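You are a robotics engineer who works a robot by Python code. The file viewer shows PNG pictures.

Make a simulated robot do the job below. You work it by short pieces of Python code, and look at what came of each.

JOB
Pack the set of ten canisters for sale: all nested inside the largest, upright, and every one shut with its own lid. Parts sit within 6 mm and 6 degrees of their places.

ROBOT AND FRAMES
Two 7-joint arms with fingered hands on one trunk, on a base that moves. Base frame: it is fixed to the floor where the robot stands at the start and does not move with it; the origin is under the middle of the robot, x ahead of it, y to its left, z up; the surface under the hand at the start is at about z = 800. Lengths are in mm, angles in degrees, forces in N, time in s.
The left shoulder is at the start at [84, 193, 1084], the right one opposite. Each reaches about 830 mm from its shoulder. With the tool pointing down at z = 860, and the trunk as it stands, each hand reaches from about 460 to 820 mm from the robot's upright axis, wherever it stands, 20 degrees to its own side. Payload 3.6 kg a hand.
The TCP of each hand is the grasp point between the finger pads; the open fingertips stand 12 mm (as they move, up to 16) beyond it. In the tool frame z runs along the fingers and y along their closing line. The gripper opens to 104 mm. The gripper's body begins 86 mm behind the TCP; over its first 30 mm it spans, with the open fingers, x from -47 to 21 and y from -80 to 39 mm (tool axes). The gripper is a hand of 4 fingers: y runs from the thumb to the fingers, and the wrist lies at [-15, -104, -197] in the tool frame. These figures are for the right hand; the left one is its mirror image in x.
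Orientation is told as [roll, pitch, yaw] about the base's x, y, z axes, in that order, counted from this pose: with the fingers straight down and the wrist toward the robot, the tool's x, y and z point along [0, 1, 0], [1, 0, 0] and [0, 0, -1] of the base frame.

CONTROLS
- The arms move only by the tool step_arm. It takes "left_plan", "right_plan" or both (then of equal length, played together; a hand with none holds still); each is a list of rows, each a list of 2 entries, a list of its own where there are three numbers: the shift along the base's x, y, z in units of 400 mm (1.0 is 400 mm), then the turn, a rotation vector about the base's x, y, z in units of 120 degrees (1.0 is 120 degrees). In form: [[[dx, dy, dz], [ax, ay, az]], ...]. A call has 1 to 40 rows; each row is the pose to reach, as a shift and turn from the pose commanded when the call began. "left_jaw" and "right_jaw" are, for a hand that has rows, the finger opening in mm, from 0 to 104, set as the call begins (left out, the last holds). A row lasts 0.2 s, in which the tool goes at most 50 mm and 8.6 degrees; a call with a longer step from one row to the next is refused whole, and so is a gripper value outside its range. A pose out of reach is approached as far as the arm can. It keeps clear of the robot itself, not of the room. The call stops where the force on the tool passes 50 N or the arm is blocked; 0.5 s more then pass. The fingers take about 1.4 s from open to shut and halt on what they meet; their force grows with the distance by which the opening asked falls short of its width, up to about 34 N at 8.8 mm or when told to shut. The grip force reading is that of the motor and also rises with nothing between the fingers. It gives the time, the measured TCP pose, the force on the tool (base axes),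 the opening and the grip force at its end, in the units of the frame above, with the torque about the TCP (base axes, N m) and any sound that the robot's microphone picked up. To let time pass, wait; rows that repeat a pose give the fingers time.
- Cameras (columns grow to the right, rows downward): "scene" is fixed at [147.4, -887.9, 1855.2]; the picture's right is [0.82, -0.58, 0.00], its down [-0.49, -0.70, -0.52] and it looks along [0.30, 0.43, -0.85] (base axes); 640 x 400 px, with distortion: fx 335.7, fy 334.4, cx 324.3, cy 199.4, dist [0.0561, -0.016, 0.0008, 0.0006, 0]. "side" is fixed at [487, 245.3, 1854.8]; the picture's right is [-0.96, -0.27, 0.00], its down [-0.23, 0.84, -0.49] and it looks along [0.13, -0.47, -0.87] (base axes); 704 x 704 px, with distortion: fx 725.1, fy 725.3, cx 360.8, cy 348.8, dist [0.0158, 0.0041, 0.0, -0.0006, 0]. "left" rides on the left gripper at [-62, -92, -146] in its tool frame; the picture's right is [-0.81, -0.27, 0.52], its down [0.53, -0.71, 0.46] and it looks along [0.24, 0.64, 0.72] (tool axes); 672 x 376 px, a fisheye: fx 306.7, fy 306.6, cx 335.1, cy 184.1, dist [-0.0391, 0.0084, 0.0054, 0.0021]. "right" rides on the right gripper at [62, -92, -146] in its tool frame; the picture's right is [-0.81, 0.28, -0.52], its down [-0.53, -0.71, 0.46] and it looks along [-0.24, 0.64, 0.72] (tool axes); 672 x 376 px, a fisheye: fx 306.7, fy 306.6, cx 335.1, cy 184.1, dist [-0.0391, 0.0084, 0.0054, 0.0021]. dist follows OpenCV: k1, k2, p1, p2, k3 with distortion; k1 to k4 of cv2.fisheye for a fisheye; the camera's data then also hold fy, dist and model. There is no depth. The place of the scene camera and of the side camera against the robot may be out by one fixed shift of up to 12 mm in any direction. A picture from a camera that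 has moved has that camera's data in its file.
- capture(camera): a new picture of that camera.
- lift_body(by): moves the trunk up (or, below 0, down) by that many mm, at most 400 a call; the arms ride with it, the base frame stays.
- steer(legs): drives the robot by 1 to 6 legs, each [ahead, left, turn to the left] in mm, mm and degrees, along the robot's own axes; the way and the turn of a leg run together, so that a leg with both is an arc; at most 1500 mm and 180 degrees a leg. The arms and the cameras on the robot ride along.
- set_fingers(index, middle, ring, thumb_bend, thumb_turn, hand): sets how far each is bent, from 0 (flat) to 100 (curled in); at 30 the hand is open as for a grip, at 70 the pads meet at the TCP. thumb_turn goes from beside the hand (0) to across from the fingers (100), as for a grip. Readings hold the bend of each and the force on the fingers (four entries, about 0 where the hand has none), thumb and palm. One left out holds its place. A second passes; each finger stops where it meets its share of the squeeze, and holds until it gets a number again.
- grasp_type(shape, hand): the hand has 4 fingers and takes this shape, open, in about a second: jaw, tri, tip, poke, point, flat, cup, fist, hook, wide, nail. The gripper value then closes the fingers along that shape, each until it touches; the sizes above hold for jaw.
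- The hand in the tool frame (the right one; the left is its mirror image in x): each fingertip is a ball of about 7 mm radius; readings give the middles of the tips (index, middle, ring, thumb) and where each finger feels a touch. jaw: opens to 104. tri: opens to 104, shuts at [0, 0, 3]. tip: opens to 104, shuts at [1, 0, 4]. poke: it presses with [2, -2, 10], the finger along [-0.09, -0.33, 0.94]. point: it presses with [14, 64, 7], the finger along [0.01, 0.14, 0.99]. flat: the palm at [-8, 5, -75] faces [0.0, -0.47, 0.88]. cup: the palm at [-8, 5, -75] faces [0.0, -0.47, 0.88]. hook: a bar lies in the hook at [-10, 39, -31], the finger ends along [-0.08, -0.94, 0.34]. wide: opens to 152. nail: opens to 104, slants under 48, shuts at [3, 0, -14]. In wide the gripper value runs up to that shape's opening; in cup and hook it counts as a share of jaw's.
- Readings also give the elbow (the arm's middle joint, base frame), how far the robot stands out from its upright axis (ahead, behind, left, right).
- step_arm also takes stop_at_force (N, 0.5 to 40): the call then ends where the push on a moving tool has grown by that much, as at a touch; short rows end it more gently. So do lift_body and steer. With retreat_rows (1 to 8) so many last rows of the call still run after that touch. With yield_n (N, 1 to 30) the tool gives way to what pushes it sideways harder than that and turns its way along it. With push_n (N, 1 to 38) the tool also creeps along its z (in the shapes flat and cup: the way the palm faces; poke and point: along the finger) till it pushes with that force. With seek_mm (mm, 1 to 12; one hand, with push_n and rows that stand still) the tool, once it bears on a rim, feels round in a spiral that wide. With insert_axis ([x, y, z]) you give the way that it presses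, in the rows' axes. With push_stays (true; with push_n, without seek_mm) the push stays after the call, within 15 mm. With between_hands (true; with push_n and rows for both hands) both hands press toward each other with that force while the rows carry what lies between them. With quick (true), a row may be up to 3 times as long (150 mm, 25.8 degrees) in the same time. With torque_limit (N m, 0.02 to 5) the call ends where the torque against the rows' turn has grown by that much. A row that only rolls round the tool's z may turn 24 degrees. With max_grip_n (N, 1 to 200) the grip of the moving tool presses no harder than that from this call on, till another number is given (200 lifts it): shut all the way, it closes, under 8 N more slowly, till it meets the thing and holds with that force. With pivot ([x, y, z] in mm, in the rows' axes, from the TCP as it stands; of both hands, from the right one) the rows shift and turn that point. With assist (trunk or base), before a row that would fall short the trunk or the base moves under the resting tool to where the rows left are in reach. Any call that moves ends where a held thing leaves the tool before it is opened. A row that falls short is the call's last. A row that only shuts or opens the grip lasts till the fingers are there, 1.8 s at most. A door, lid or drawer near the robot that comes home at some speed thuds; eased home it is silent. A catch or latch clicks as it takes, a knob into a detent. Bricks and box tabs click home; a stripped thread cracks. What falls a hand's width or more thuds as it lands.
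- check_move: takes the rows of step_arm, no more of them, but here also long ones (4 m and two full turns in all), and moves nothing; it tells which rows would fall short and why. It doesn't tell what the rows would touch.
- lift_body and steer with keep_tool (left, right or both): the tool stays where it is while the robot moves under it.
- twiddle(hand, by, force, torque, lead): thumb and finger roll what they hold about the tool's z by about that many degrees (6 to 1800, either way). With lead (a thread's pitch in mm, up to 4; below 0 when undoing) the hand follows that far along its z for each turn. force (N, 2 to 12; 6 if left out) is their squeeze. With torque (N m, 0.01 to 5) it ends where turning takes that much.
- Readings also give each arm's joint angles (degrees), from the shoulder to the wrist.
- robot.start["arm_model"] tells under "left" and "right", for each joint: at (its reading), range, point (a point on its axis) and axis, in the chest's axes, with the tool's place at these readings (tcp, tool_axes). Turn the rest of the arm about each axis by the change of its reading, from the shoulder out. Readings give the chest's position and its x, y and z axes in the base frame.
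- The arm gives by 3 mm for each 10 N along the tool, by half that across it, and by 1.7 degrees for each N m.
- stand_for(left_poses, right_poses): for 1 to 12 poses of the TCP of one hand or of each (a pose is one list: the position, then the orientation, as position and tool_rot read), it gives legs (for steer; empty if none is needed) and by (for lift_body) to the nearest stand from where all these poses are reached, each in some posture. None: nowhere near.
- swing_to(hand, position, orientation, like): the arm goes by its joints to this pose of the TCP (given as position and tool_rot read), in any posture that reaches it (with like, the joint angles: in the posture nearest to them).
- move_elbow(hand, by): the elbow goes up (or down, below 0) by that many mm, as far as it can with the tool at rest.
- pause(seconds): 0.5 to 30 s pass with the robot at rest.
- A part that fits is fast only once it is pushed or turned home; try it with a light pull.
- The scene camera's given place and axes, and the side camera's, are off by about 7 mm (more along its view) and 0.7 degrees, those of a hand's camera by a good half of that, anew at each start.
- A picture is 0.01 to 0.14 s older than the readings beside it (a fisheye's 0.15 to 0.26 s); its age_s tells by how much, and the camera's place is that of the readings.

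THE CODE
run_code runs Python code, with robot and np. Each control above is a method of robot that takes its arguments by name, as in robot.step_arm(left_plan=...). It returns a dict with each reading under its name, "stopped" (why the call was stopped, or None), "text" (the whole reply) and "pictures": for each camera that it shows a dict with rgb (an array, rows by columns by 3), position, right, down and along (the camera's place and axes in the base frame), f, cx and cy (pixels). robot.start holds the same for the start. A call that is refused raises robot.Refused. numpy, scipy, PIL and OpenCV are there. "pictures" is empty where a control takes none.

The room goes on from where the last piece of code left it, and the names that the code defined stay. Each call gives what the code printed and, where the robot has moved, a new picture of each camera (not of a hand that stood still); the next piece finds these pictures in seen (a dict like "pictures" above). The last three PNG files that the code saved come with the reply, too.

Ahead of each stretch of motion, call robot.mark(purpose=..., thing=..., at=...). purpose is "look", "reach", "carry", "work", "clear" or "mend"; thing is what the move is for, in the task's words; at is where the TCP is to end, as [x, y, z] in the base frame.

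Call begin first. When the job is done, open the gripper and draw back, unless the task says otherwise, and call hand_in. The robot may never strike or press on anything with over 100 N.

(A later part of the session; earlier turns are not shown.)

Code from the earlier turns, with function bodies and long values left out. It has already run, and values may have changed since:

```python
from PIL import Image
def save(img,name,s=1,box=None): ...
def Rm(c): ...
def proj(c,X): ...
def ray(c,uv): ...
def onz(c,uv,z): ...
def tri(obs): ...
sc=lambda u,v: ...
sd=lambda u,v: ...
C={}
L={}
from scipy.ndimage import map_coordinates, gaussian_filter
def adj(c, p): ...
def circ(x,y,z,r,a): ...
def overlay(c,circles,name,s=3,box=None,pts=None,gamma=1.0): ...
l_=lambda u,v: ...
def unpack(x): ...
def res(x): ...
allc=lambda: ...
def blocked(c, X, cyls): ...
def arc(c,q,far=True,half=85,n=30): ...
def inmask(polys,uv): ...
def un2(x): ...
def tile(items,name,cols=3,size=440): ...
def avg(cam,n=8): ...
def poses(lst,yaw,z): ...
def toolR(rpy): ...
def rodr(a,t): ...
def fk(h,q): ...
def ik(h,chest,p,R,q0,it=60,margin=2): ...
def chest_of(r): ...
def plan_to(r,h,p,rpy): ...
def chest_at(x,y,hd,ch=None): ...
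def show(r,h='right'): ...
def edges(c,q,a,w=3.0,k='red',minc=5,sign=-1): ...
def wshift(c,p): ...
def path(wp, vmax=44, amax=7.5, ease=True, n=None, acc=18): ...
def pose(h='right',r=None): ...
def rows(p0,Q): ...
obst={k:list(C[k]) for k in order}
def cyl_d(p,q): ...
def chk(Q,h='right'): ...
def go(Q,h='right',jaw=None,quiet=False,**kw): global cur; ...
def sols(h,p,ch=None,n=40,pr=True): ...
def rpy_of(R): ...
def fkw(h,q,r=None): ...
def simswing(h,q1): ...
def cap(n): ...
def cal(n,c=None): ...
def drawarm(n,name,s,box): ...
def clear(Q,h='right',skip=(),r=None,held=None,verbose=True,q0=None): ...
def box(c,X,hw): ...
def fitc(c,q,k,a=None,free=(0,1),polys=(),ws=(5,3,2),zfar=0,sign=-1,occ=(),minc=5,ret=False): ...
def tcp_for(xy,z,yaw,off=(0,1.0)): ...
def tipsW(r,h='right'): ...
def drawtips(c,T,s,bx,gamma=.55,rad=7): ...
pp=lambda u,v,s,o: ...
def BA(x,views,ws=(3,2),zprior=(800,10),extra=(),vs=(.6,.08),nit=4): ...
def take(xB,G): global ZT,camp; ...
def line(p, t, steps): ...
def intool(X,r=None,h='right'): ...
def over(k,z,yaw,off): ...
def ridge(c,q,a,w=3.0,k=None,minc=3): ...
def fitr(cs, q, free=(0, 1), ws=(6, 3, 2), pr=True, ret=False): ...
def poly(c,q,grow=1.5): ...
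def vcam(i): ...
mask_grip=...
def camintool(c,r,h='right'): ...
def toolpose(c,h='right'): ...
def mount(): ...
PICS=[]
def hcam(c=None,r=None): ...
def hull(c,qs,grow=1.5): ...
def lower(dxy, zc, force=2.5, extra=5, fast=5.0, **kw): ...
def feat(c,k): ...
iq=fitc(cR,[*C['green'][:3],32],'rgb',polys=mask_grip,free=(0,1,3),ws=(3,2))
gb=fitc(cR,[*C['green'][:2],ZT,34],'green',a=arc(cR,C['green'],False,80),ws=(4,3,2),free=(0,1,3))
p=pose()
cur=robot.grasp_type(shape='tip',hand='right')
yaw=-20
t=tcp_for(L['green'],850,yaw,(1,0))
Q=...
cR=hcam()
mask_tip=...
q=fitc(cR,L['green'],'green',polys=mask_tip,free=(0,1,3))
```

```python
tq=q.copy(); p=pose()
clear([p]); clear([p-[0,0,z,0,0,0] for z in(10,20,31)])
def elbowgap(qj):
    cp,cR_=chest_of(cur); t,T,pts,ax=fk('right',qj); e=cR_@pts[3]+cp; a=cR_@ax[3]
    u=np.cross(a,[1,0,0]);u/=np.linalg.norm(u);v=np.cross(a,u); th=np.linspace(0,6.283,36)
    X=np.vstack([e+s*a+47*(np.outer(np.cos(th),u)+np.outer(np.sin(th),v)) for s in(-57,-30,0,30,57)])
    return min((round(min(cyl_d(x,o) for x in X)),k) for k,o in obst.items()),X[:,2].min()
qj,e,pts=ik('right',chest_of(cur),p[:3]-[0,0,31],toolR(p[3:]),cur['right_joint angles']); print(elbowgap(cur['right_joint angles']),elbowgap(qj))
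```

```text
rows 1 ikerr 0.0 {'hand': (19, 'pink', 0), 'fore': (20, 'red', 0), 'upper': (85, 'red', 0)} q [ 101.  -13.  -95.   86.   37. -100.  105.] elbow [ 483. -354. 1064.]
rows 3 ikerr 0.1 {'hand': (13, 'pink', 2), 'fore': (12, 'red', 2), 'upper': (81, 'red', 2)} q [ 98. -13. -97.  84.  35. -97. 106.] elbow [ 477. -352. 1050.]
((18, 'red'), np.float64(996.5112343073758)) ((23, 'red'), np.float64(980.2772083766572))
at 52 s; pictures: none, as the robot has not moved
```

```python
PC=np.array([-0.8,-0.3])
def shift_to(q,off=PC):
    p=pose(); w=p[:3]+toolR(p[3:])@np.array([off[0],off[1],p[2]-q[2]]); return np.array(q[:2])-w[:2]
d=shift_to(tq); print(d)
lower(d,820,force=2,jaw=26)
p=pose(); go([p],jaw=0,max_grip_n=20)
cR=hcam(); p=pose()
mask_tg=[[(328,228),(340,195),(360,150),(420,110),(672,150),(672,376),(505,340),(450,275),(385,312),(345,298),(314,288),(316,255),(335,245)]]
q=fitc(cR,[tq[0],tq[1],p[2]-12.4,33.8],'green',polys=mask_tg,free=(0,1,3)); print(intool(q))
Image.fromarray(drawtips(cR,tipsW(cur)[[0,3]],6,(250,160,420,330),rad=6)).save('k.png')
```

```text
[0.9 1.6]
t 54.9 stop stopped in row 14 (right hand): the force on the tool changed by as much as was asked; the commanded pose now lies on the row's line, as far along as the tool got | pos [626.3, -87.9, 819.2] rot [-0.3, 0.2, -20.1] F [0.6, -0.7, 0.5] T [-0.05, -0.01, 0.06] w 25.9 g 0.1
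   tips [[0.3, 20.2, 4.0], [-8.8, -3.0, -47.8], [-24.6, -6.9, -54.7], [-0.1, -21.1, 2.7]] ff [0.5, 0.1, 0.0, 0.0, 0.0, 0.1] bend [59.0, 93.0, 95.0, 60.0, 100.0]
   q [95.6, -13.2, -94.4, 82.5, 31.6, -97.8, 103.0] elbow [474.0, -351.6, 1038.6] base [158.1, -189.7, -11.7] chest [208.4, -199.7, 1168.0]
   >> right_touch: [[3.3, 22.5, 11.8], -, -, -]
t 55.8 stop None | pos [626.6, -88.2, 819.6] rot [-0.3, 0.2, -20.1] F [0.7, -0.8, 0.9] T [0.02, 0.03, -0.03] w 13.1 g 19.8
   tips [[0.9, 10.6, 3.5], [-8.8, -3.0, -47.8], [-24.6, -6.9, -54.7], [0.1, -19.7, 3.7]] ff [3.7, 0.0, 0.1, 0.0, 3.7, 0.0] bend [66.0, 93.0, 95.0, 62.0, 100.0]
   q [95.6, -13.2, -94.4, 82.5, 31.7, -97.8, 103.0] elbow [471.6, -350.8, 1041.1] base [158.1, -189.7, -11.7] chest [208.5, -199.8, 1168.0]
   >> left_mean force: [0.06, 0.06, -0.07]
   >> right_mean force: [0.23, -0.03, 1.29]
   >> right_touch: [[1.4, 5.5, 5.5], -, -, [-0.7, -13.4, 4.6]]
  fit green [623.31, -87.71, 807.2, 33.62] n 35 res 0.20
[-0.6 -3.2 12.4]
at 56 s; pictures: scene, right, side, k.png
```

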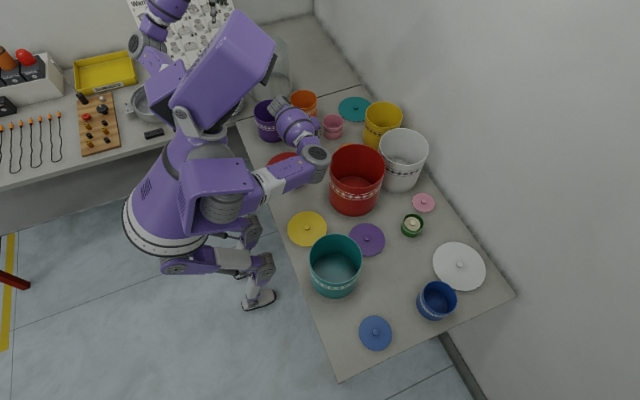

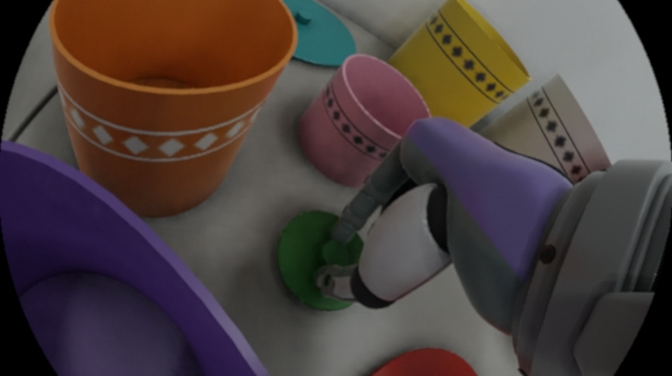

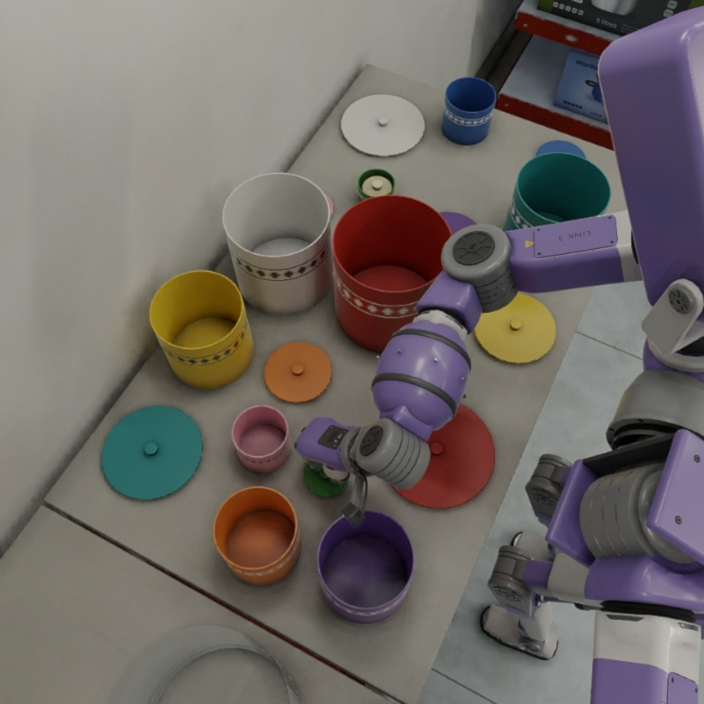

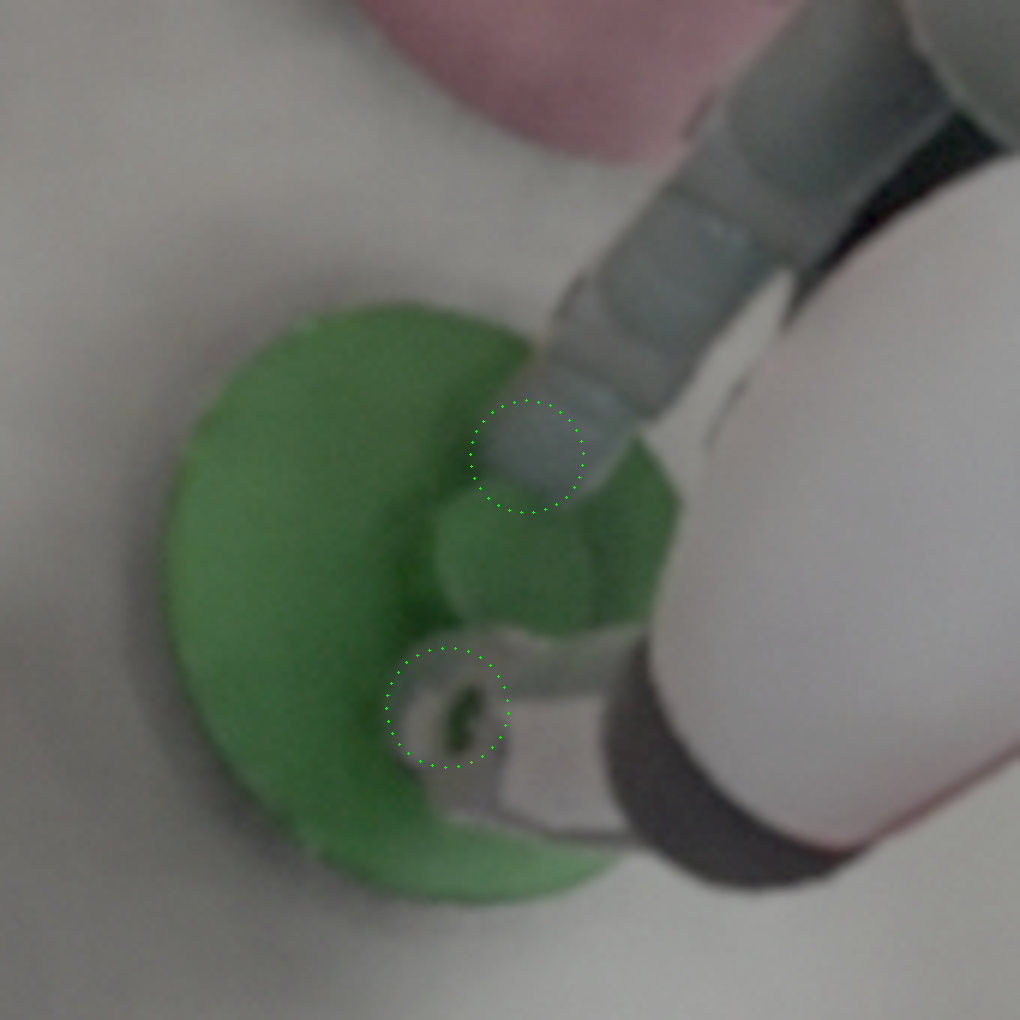

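```python
p=pose(); go([p,p],jaw=0,max_grip_n=200)
cR=hcam(); p=pose()
q=fitc(cR,[tq[0],tq[1],p[2]-12.4,33.8],'green',polys=mask_tg,free=(0,1,3)); print(intool(q))
Image.fromarray(np.hstack([drawtips(cR,tipsW(cur)[[0,3]],5,(260,170,400,320),rad=6),overlay(cal('side'),[],None,10,(285,430,360,505),gamma=.6)])).save('k.png')
```

```text
t 56.6 stop None | pos [627.2, -89.0, 824.5] rot [-0.2, 0.0, -20.0] F [1.7, 0.4, 9.7] T [0.02, 0.04, 0.0] w 8.6 g 0.0
   tips [[3.1, 2.7, 0.9], [-9.4, -2.9, -55.7], [-24.9, -6.6, -63.0], [-4.1, -2.3, -2.8]] ff [0.0, 0.0, 0.0, 0.0, 0.1, 0.0] bend [72.0, 99.0, 100.0, 66.0, 100.0]
   q [95.9, -13.2, -94.0, 82.6, 31.8, -98.0, 102.9] elbow [474.1, -350.8, 1040.0] base [158.1, -189.7, -11.7] chest [208.1, -199.8, 1168.1]
   >> left_mean force: [-0.03, -0.12, 0.03]
   >> right_mean force: [0.16, 0.13, 4.44]
  fit green [618.23, -85.1, 812.1, 33.04] n 48 res 0.20
[ 0.6 -9.8 12.4]
at 57 s; pictures: scene, right, side, k.png
```

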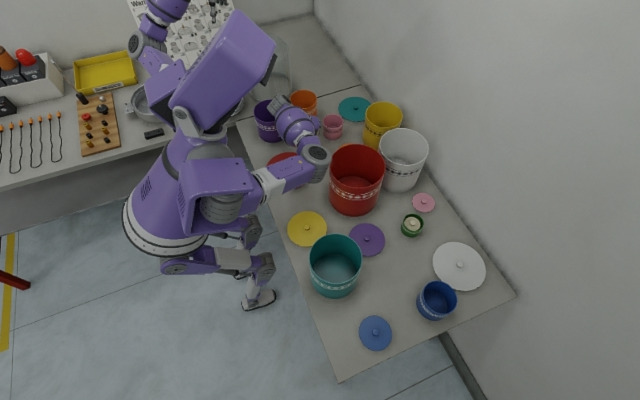

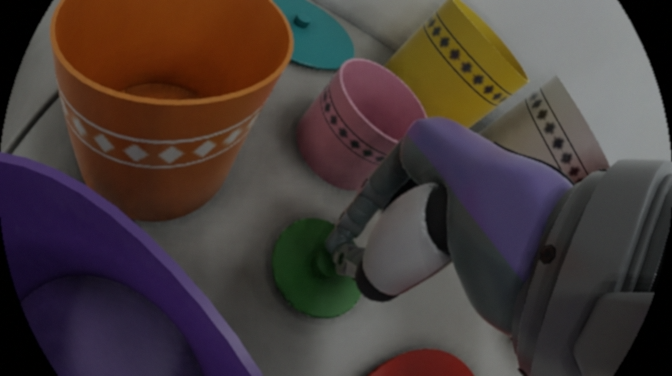

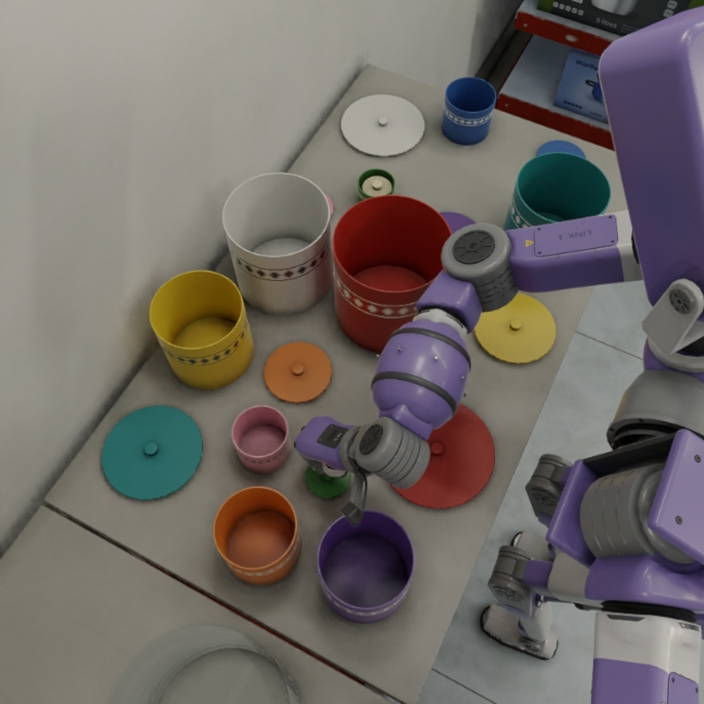

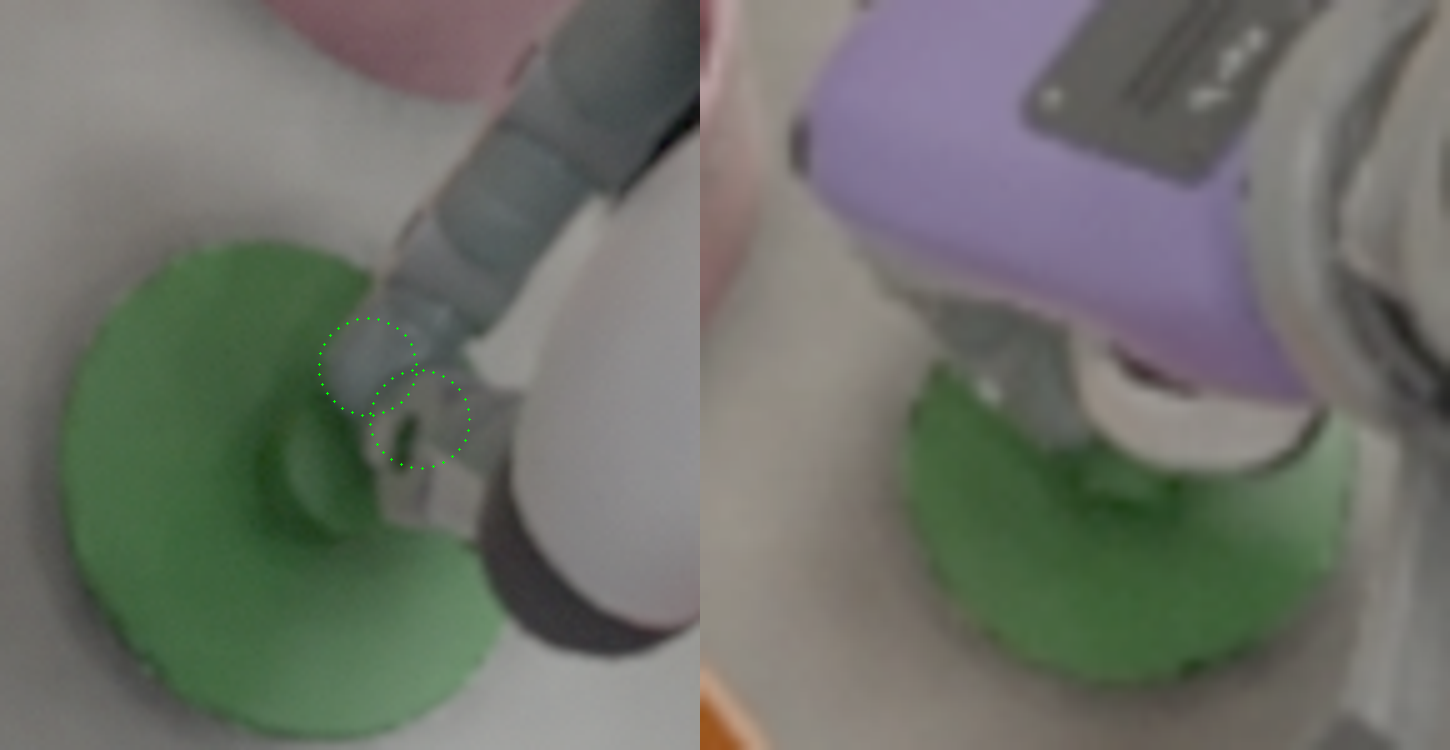

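```python
robot.mark(purpose='mend',thing='green lid',at=[621,-87,815])
q=fitc(cR,[620,-87,807.9,33.8],'green',polys=mask_tg,free=(0,1,3)); L['green'][:2]=q[:2]
p=pose(); go(path([p,tcp_for(q,892,-20,(2,0))]))
cur=robot.grasp_type(shape='nail',hand='right'); show(cur)
p=pose(); go([p,p]+list(path([p,tcp_for(q,850,-20,(2,0))],acc=6)),jaw=28)
cR=hcam(); p=pose()
q=fitc(cR,[q[0],q[1],807.9,33.8],'green',polys=mask_tip,free=(0,1,3)); print(intool(q))
Image.fromarray(np.hstack([drawtips(cR,tipsW(cur)[[0,3]],5,(260,170,420,320),rad=6),overlay(cal('side'),[],None,10,(285,410,360,485),gamma=.6)])).save('k.png')
```

```text
fit green [619.6, -87.39, 807.9, 33.89] n 48 res 0.20
t 57.5 stop stopped in row 2 (right hand): the held thing left the tool; the commanded pose is now the measured one | pos [625.4, -87.7, 828.3] rot [-0.2, 0.2, -20.0] F [-0.7, 1.0, 2.7] T [0.0, 0.01, 0.0] w 3.6 g 33.7
   tips [[2.2, 5.8, 3.8], [-8.6, -4.5, -49.8], [-25.0, -7.3, -57.5], [-1.9, -1.2, 0.4]] ff [0.0, 0.1, 0.1, 0.0, 0.1, 0.0] bend [71.0, 95.0, 97.0, 73.0, 100.0]
   q [95.9, -13.2, -93.4, 83.0, 31.8, -98.7, 102.4] elbow [472.2, -351.8, 1043.1] base [158.0, -189.7, -11.7] chest [208.3, -199.7, 1168.0]
t 58.5 stop None | pos [627.2, -87.9, 827.7] rot [-0.4, 0.3, -20.1] F [0.5, 0.8, -0.7] T [0.05, 0.02, 0.01] w 94.1 g 0.0
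   tips [[0.3, 51.6, 3.5], [-9.0, -3.6, -47.6], [-24.3, -6.6, -55.6], [-3.7, -54.8, 1.8]] ff [0.1, 0.0, 0.0, 0.0, 0.4, 0.1] bend [34.0, 94.0, 95.0, 35.0, 100.0]
   q [95.9, -13.1, -93.4, 82.9, 31.9, -98.6, 102.4] elbow [472.6, -353.9, 1038.2] base [158.1, -189.7, -11.7] chest [208.8, -199.6, 1167.9]
   >> right_touch: [-, -, -, [-3.1, -55.1, 9.9]]
t 62.7 stop None | pos [617.9, -89.8, 850.9] rot [0.0, 0.0, -20.1] F [-0.1, 0.1, 0.1] T [0.0, -0.02, -0.01] w 28.4 g 0.1
   tips [[2.6, 20.9, -13.7], [-9.3, -4.5, -47.7], [-25.7, -6.8, -54.9], [1.5, -20.4, -16.2]] ff [0.1, 0.1, 0.0, 0.0, 0.0, 0.0] bend [71.0, 93.0, 95.0, 50.0, 100.0]
   q [97.1, -12.3, -91.3, 87.4, 32.5, -102.4, 103.0] elbow [480.4, -356.0, 1046.8] base [158.1, -189.7, -11.7] chest [208.5, -199.7, 1168.0]
numpy/_core/fromnumeric.py:3860: RuntimeWarning: Mean of empty slice.
  return _methods._mean(a, axis=axis, dtype=dtype,
numpy/_core/_methods.py:144: RuntimeWarning: invalid value encountered in scalar divide
  ret = ret.dtype.type(ret / rcount)
  fit green [570.48, -245.28, 807.9, 194.78] n 0 res nan
[-162.3    8.9   43. ]
at 63 s; pictures: scene, right, side, k.png
```

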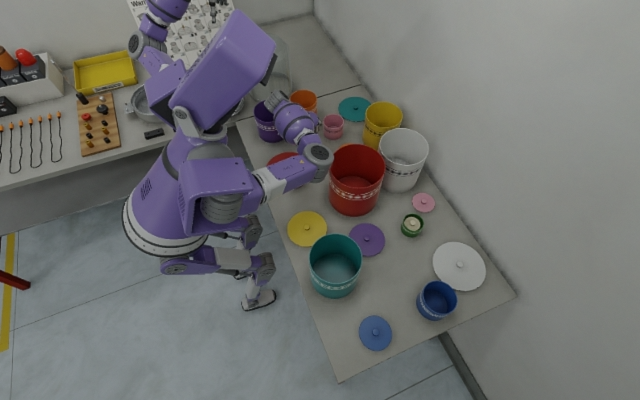

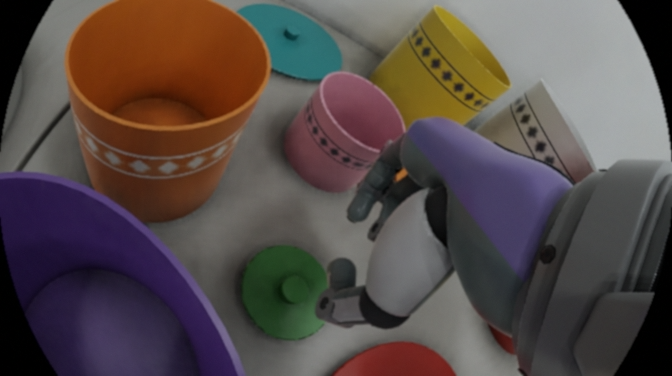

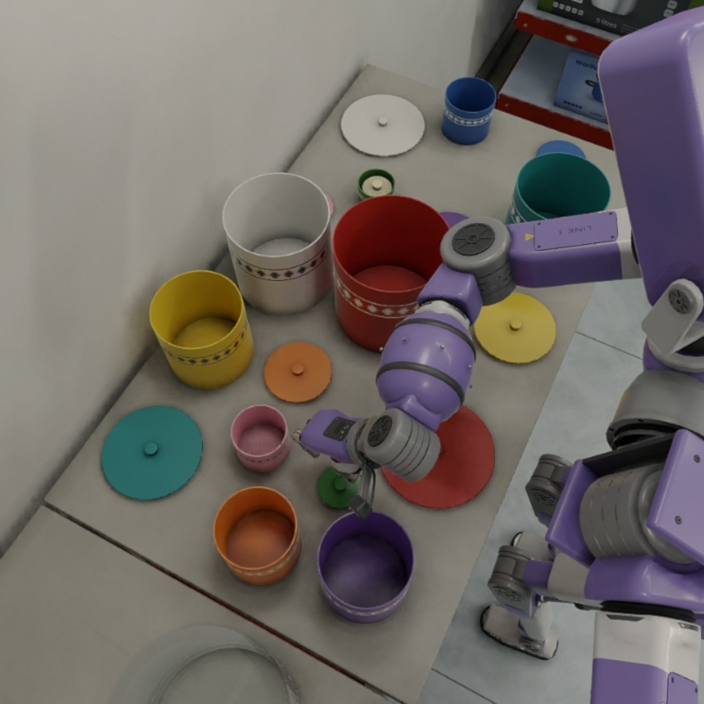

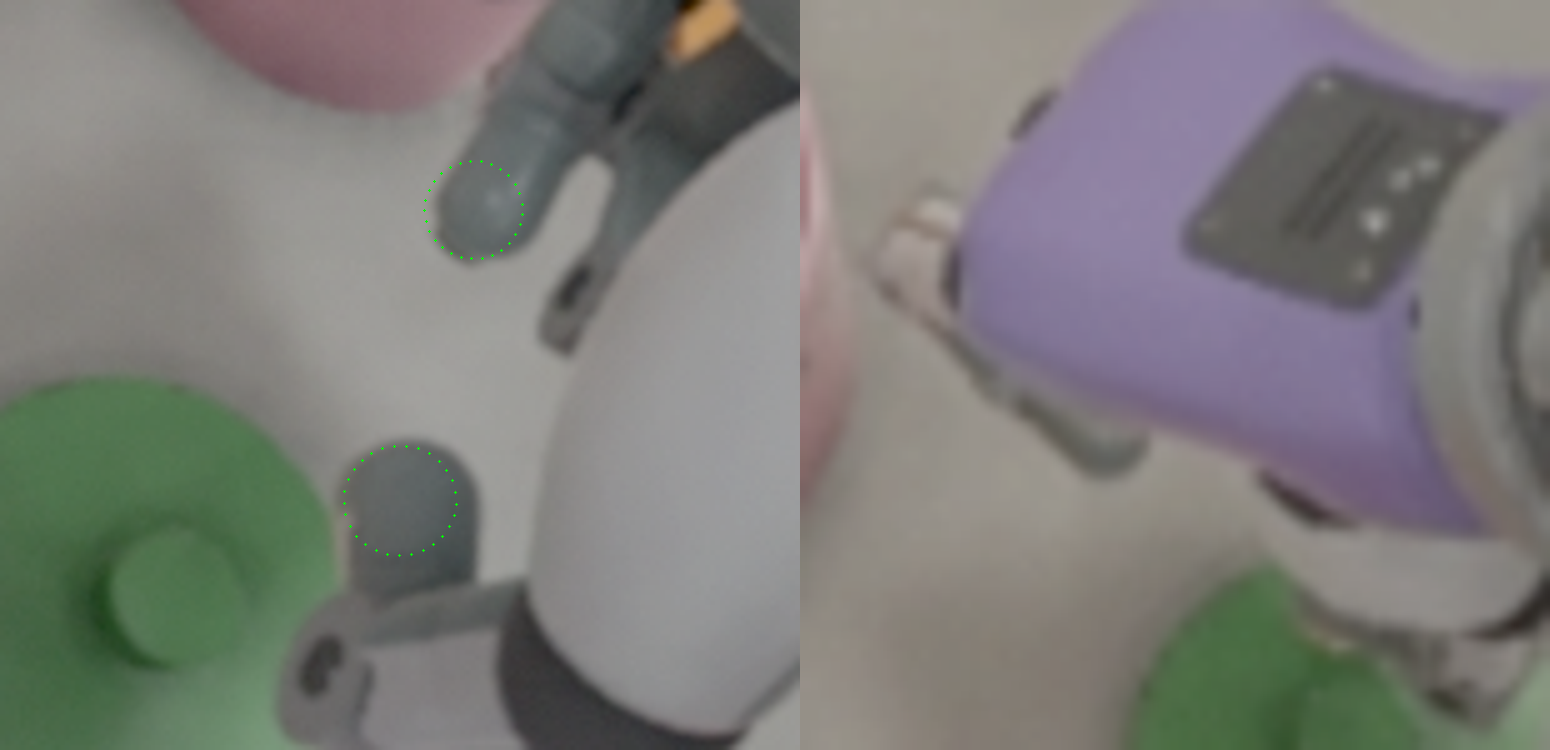

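```python
def mv(Q,**kw):
    r=go(Q,**kw)
    if r['stopped']: raise RuntimeError('stopped: '+r['stopped'])
    return r
X=onz(cR,[286,293],807.9)[0]
mask_nail=[[(345,215),(360,150),(420,110),(672,150),(672,376),(505,340),(450,275),(400,330),(320,330),(312,300),(325,285),(326,256),(358,256),(362,235)]]
tq=fitc(cR,[X[0],X[1],807.9,33.8],'green',polys=mask_nail,free=(0,1,3)); L['green'][:2]=tq[:2]; print(intool(tq))
S=cal('side')
for k in('pink','orange','purple','red'):
    print(np.array(C[k]),end='');fitc(S,C[k],k,a=arc(S,C[k],True,80),ws=(3,2))
def onplane_x(uv,x):
    p=pose();R=toolR(p[3:]); o=(cR['position']-p[:3])@R; v=ray(cR,uv)[0]@R; return o+v*(x-o[0])/v[0]
print('thumb IP',onplane_x([324,303],8),'index',onplane_x([358,186],9))
p=pose()
for yaw in(-20,0):
    t=tcp_for(tq,800,yaw,(2,0)); clear([p,t+[0,0,30,0,0,0],t]); qj,e,pts=ik('right',chest_of(cur),t[:3],toolR(t[3:]),cur['right_joint angles']); print(elbowgap(qj))
```

```text
fit green [596.76, -77.0, 807.9, 34.1] n 56 res 0.16
[  4.8 -24.3  43. ]
[ 727.4 -106.9  869.7   40.4]  fit pink [729.16, -107.24, 869.66, 40.44] n 30 res 0.03
[680.4  35.5 903.5  54.5]  fit orange [680.68, 35.12, 903.53, 54.46] n 30 res 0.06
[528.3  39.7 920.5  61.5]  fit purple [528.21, 39.26, 920.47, 61.47] n 27 res 0.13
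[ 607.5 -403.3  988.2   89.5]  fit red [607.53, -403.64, 988.23, 89.5] n 28 res 0.11
thumb IP [  8.  -44.7 -24.9] index [  9.   33.1 -21.6]
rows 3 ikerr 0.0 {'hand': (10, 'purple', 2), 'fore': (6, 'red', 2), 'upper': (78, 'red', 2)} q [  92.  -14.  -97.   85.   29. -100.  107.] elbow [ 463. -344. 1021.]
((27, 'red'), np.float64(948.638539194744))
rows 3 ikerr 0.1 {'hand': (10, 'purple', 2), 'fore': (-4, 'red', 2), 'upper': (72, 'red', 2)} q [ 95.  -8. -99.  93.  29. -87.  93.] elbow [ 471. -381. 1029.]
((17, 'red'), np.float64(958.6141663594165))
at 63 s; pictures: none, as the robot has not moved
```

```python
C['pink'][:2]=[729.1,-106.9]; obst['pink']=list(C['pink'])
PN=np.array([1.3,0.0])
p=pose(); d=shift_to(tq,PN); print(d)
mv(path([p,p+[d[0],d[1],-22,0,0,0]],acc=10))
cR=hcam(); tq=fitc(cR,[tq[0],tq[1],807.9,34],'green',polys=mask_nail,free=(0,1,3)); d=shift_to(tq,PN); print(d)
lower(d,803,force=2,extra=7,jaw=25)
cR=hcam(); q=fitc(cR,[tq[0],tq[1],807.9,34],'green',polys=mask_nail,free=(0,1)); print(intool(q))
Image.fromarray(np.hstack([drawtips(cR,tipsW(cur)[[0,3]],5,(270,170,430,330),rad=6),overlay(cal('side'),[],None,10,(295,430,370,510),gamma=.6)])).save('k.png')
```

```text
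[-21.6  11.6]
t 63.7 stop None | pos [595.9, -80.9, 829.0] rot [0.0, 0.0, -20.1] F [0.3, 0.3, -0.2] T [0.01, 0.0, -0.02] w 28.4 g 0.1
   tips [[2.6, 20.9, -13.7], [-9.3, -4.5, -47.7], [-25.7, -6.8, -54.9], [1.5, -20.4, -16.2]] ff [0.0, 0.0, 0.1, 0.0, 0.1, 0.1] bend [71.0, 93.0, 95.0, 50.0, 100.0]
   q [94.8, -13.7, -94.6, 88.1, 31.3, -102.8, 106.7] elbow [468.1, -346.8, 1032.6] base [158.1, -189.7, -11.7] chest [208.5, -199.7, 1168.1]
  fit green [593.47, -76.16, 807.9, 33.26] n 26 res 0.11
[-2.9  3.5]
t 67.0 stop stopped in row 14 (right hand): the force on the tool changed by as much as was asked; the commanded pose now lies on the row's line, as far along as the tool got | pos [593.7, -76.7, 800.8] rot [0.0, 0.0, -20.1] F [-0.1, 0.9, 1.1] T [0.01, 0.02, 0.01] w 25.1 g 0.1
   tips [[3.0, 19.8, -14.3], [-9.3, -4.5, -47.7], [-25.7, -6.8, -54.9], [2.3, -19.9, -15.4]] ff [1.2, 0.0, 0.1, 0.0, 0.0, 0.1] bend [71.0, 93.0, 95.0, 50.0, 100.0]
   q [89.5, -14.2, -95.0, 84.9, 25.9, -101.1, 105.0] elbow [458.0, -342.6, 1012.2] base [158.1, -189.7, -11.7] chest [208.6, -199.4, 1168.8]
   >> right_touch: [[6.1, 15.5, -6.6], -, -, -]
  fit green [593.47, -76.16, 807.9, 34.0] n 0 res nan
[ 0.4 -0.4 -7.1]
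at 67 s; pictures: scene, right, side, k.png
```

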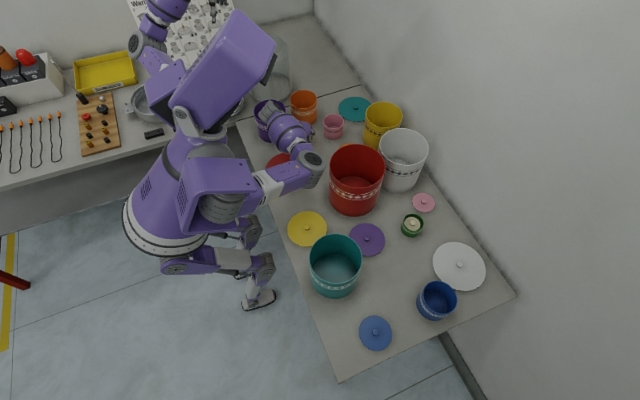

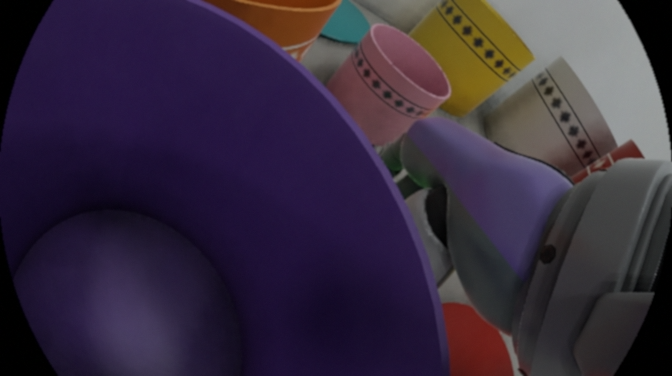

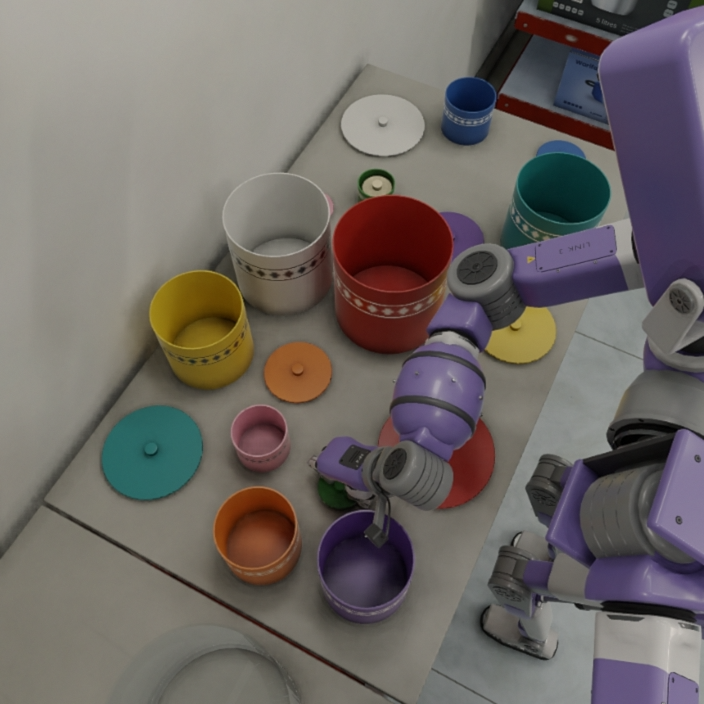

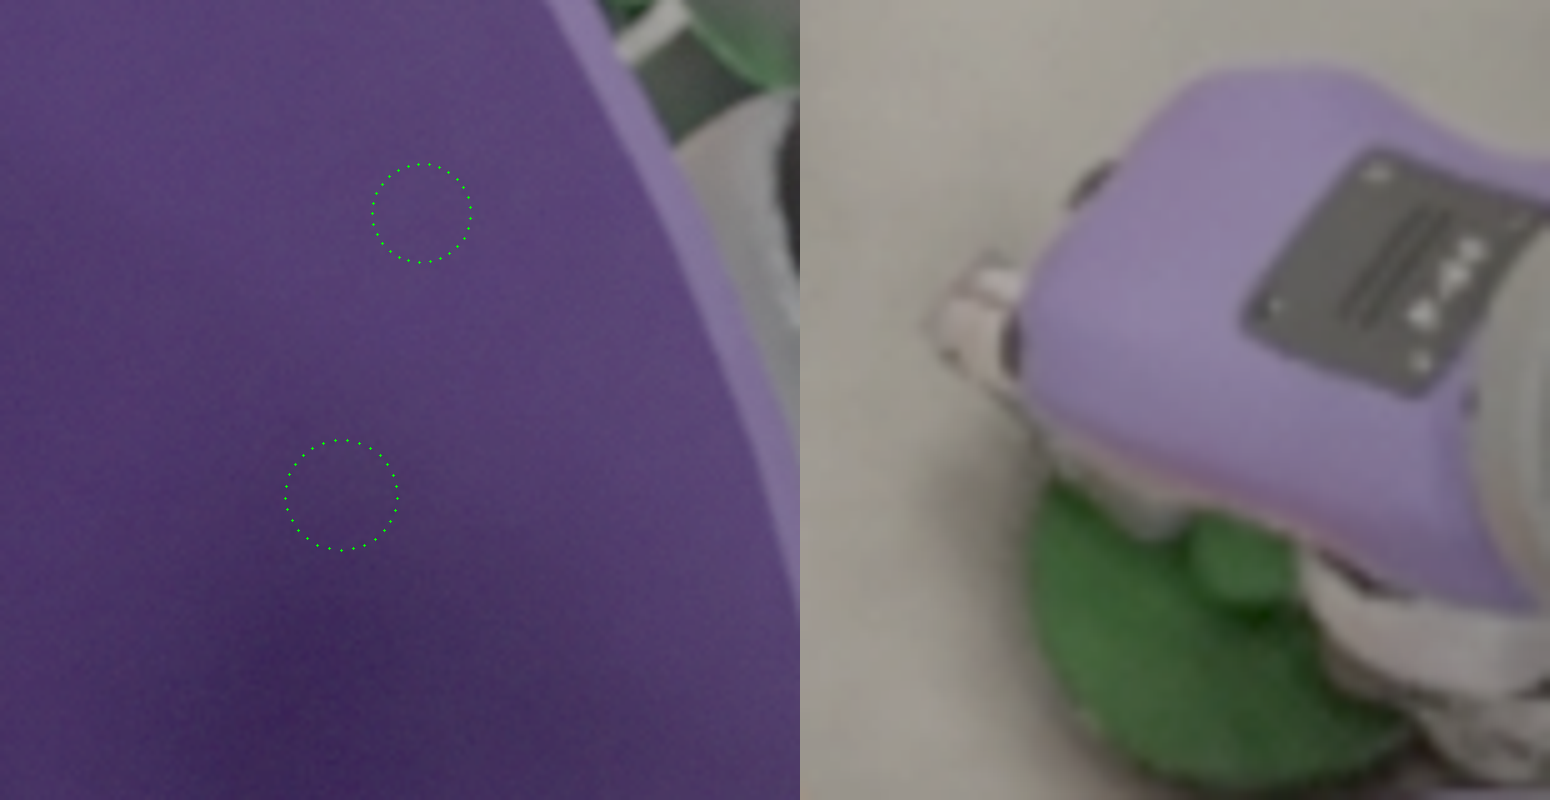

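```python
S=cal('side')
q=fitc(S,[595,-77,807.3,34.0],'green',a=np.radians(np.linspace(-5,125,30)),ws=(2,2)); print(intool(q))
bx=(295,440,370,520)
im=drawtips(S,tipsW(cur)[[0,3]],10,bx,rad=6); im2=overlay(S,[q,[q[0],q[1],816.8,9]],None,10,bx,gamma=.6)
Image.fromarray(np.hstack([im,im2])).save('k.png')
c2=hcam(*PICS[-2]); overlay(c2,[tq],'k2.png',5,(240,170,400,330),gamma=.6);
```

```text
fit green [597.55, -77.27, 807.3, 34.0] n 23 res 0.14
[ 0.8  3.8 -6.5]
at 67 s; pictures: k.png, k2.png
```

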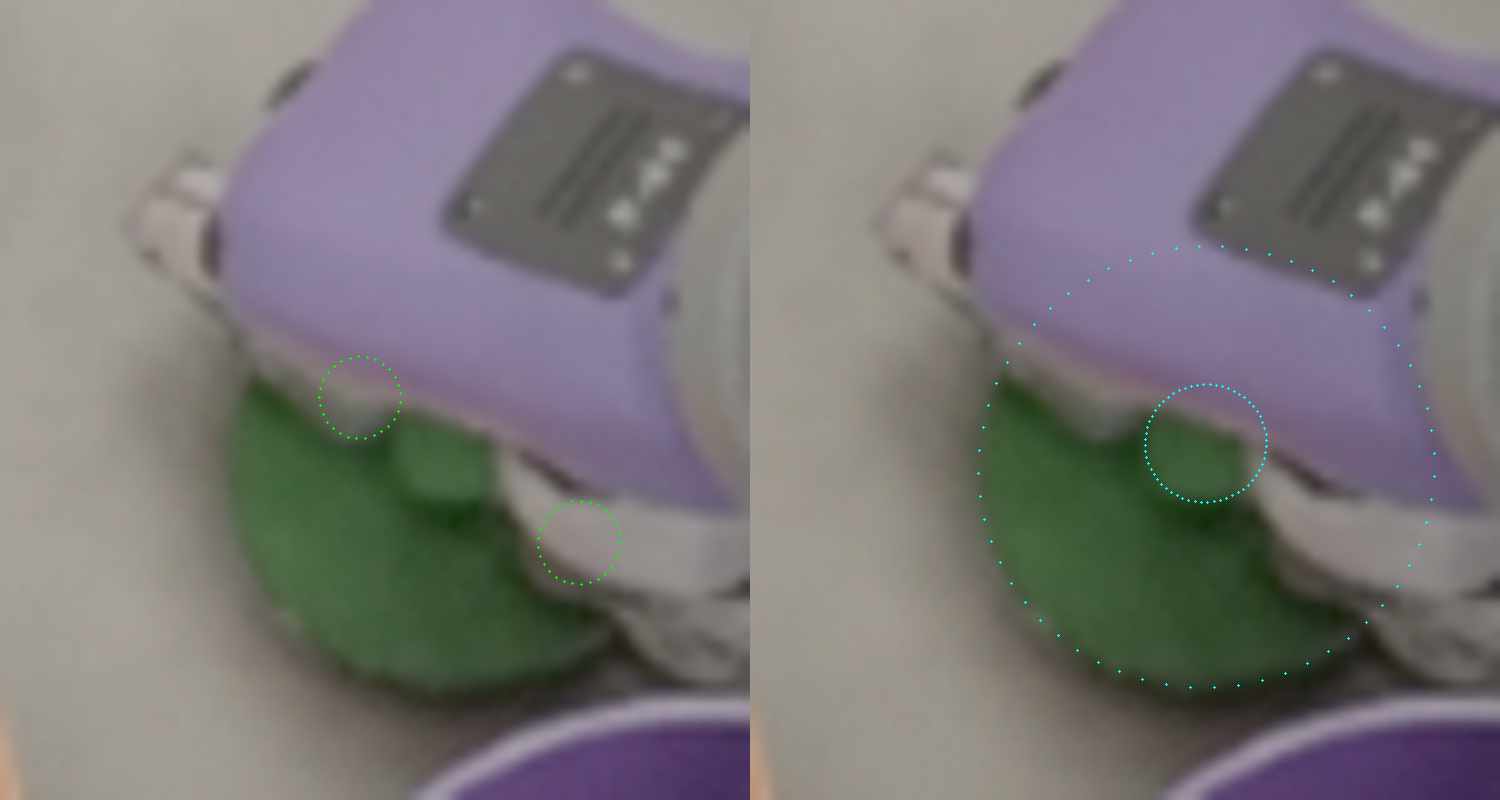

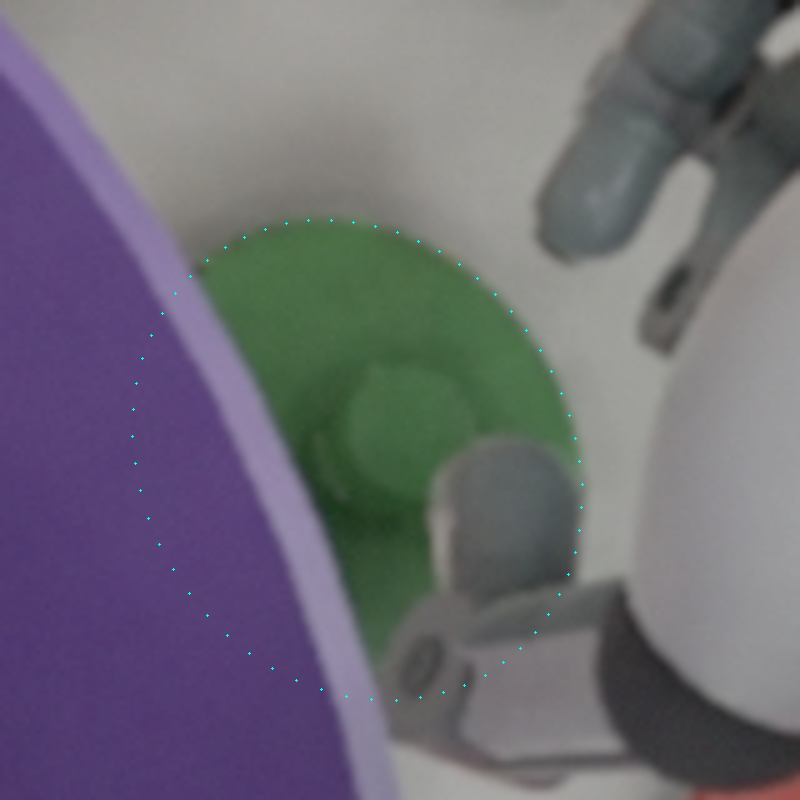

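```python
robot.mark(purpose='reach',thing='green lid',at=[594,-77,801])
p=pose(); go([p]*5,jaw=0,max_grip_n=20,push_n=3)
S=cal('side')
q=fitc(S,[596,-77,807.3,34.0],'green',a=np.radians(np.linspace(-5,125,30)),ws=(3,2)); print(intool(q))
im=drawtips(S,tipsW(cur)[[0,3]],10,bx,rad=6); im2=overlay(S,[q,[q[0],q[1],816.8,9]],None,10,bx,gamma=.6)
Image.fromarray(np.hstack([im,im2])).save('k.png')
```

```text
t 69.2 stop None | pos [593.8, -76.5, 800.7] rot [0.2, -0.6, -20.2] F [1.1, -0.8, 2.6] T [0.0, -0.09, -0.02] w 13.4 g 20.1
   tips [[3.3, 13.4, -14.0], [-9.1, -3.6, -57.6], [-24.8, -5.2, -64.5], [3.1, -14.8, -14.8]] ff [18.7, 0.0, 0.1, 0.0, 16.5, 0.0] bend [73.0, 100.0, 100.0, 50.0, 100.0]
   q [89.4, -14.3, -95.2, 85.0, 25.4, -101.2, 105.3] elbow [457.1, -344.2, 1008.1] base [158.1, -189.7, -11.7] chest [208.6, -199.5, 1168.9]
   >> left_mean force: [0.27, 0.15, -0.09]
   >> right_mean force: [0.53, -0.42, 3.74]
   >> right_touch: [[1.0, 8.7, -9.9], -, -, [1.0, -10.1, -13.5]]
  fit green [594.2, -75.37, 807.3, 34.0] n 21 res 0.08
[ 1.2  0.1 -6.6]
at 69 s; pictures: scene, right, side, k.png
```

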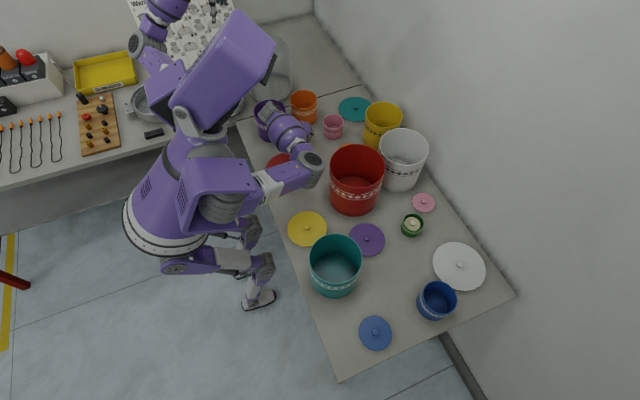

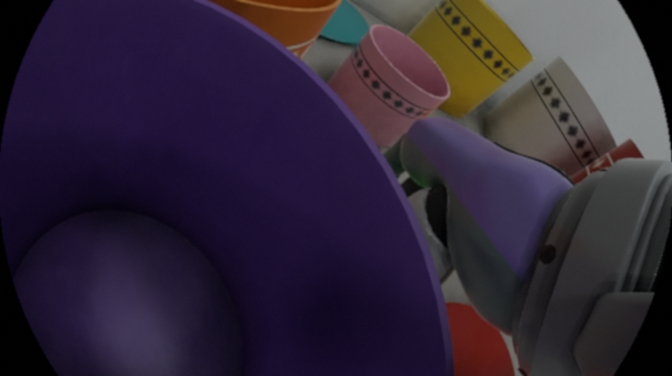

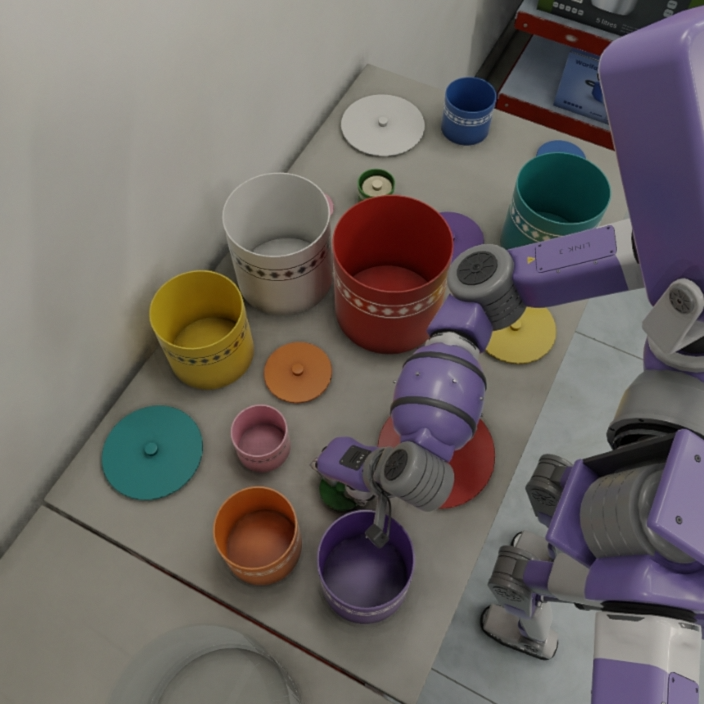

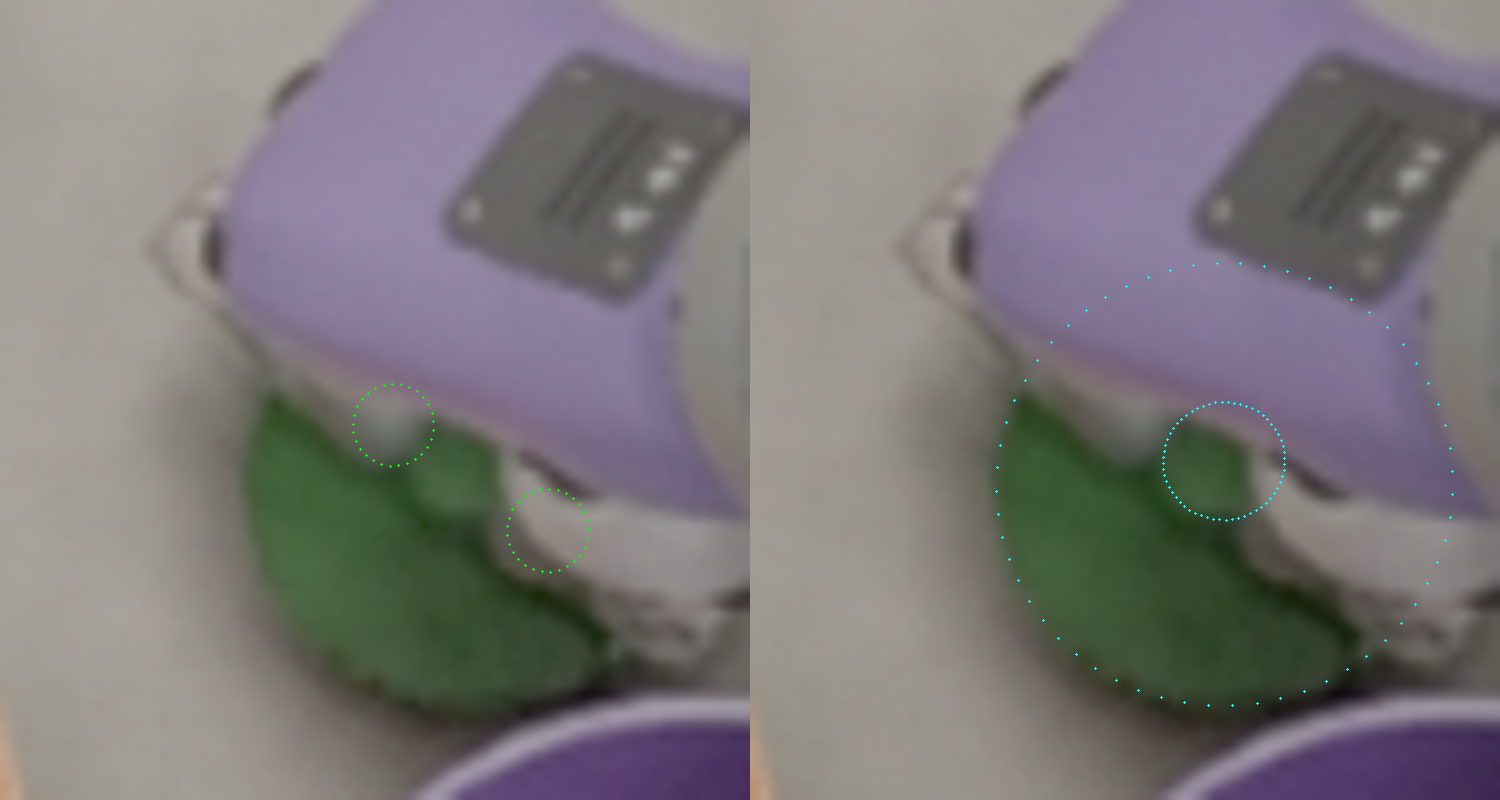

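```python
robot.mark(purpose='carry',thing='green lid',at=[685,-625,848])
p=pose(); mv([p+[0,0,z,0,0,0] for z in(4,12,24,40,56,66,70)])
cR=hcam(); S=cal('side'); p=pose()
mask_ng=[[(338,215),(345,190),(365,150),(420,110),(672,150),(672,376),(505,340),(450,275),(400,328),(320,325),(314,295),(328,280),(328,250),(340,240)]]
lq=np.r_[p[:3]+toolR(p[3:])@np.array([1.2,0,-7]),34]
q,uv=fitc(cR,lq,'green',polys=mask_ng,free=(0,1,3),ret=True); print(intool(q))
q2=fitc(S,lq,'green',a=np.radians(np.linspace(-5,125,30)),ws=(3,2)); print(intool(q2))
Image.fromarray(np.hstack([overlay(cR,[q],None,5,(270,170,430,330),gamma=.6,pts=uv),overlay(S,[q],None,10,box(S,q[:3],40),gamma=.6)])).save('k.png')
```

```text
t 71.1 stop None | pos [595.3, -76.2, 870.4] rot [0.1, -0.2, -20.0] F [1.1, 0.2, -0.7] T [-0.03, 0.0, -0.01] w 12.3 g 19.9
   tips [[2.8, 12.8, -13.3], [-9.0, -3.7, -58.9], [-24.8, -5.2, -64.5], [3.1, -14.8, -14.8]] ff [16.3, 0.0, 0.1, 0.1, 16.4, 0.0] bend [73.0, 100.0, 100.0, 50.0, 100.0]
   q [97.5, -14.7, -90.4, 90.4, 33.4, -107.4, 105.3] elbow [473.2, -340.5, 1051.3] base [158.1, -189.7, -11.7] chest [208.6, -199.4, 1169.3]
   >> right_touch: [[1.6, 9.2, -9.8], -, -, [1.4, -9.8, -11.8]]
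  fit green [594.91, -74.77, 877.4, 32.83] n 30 res 0.19
[ 1.2 -0.8 -7. ]
  fit green [594.98, -75.59, 877.4, 34.0] n 29 res 0.14
[ 0.5 -0.5 -7. ]
at 71 s; pictures: scene, right, side, k.png
```

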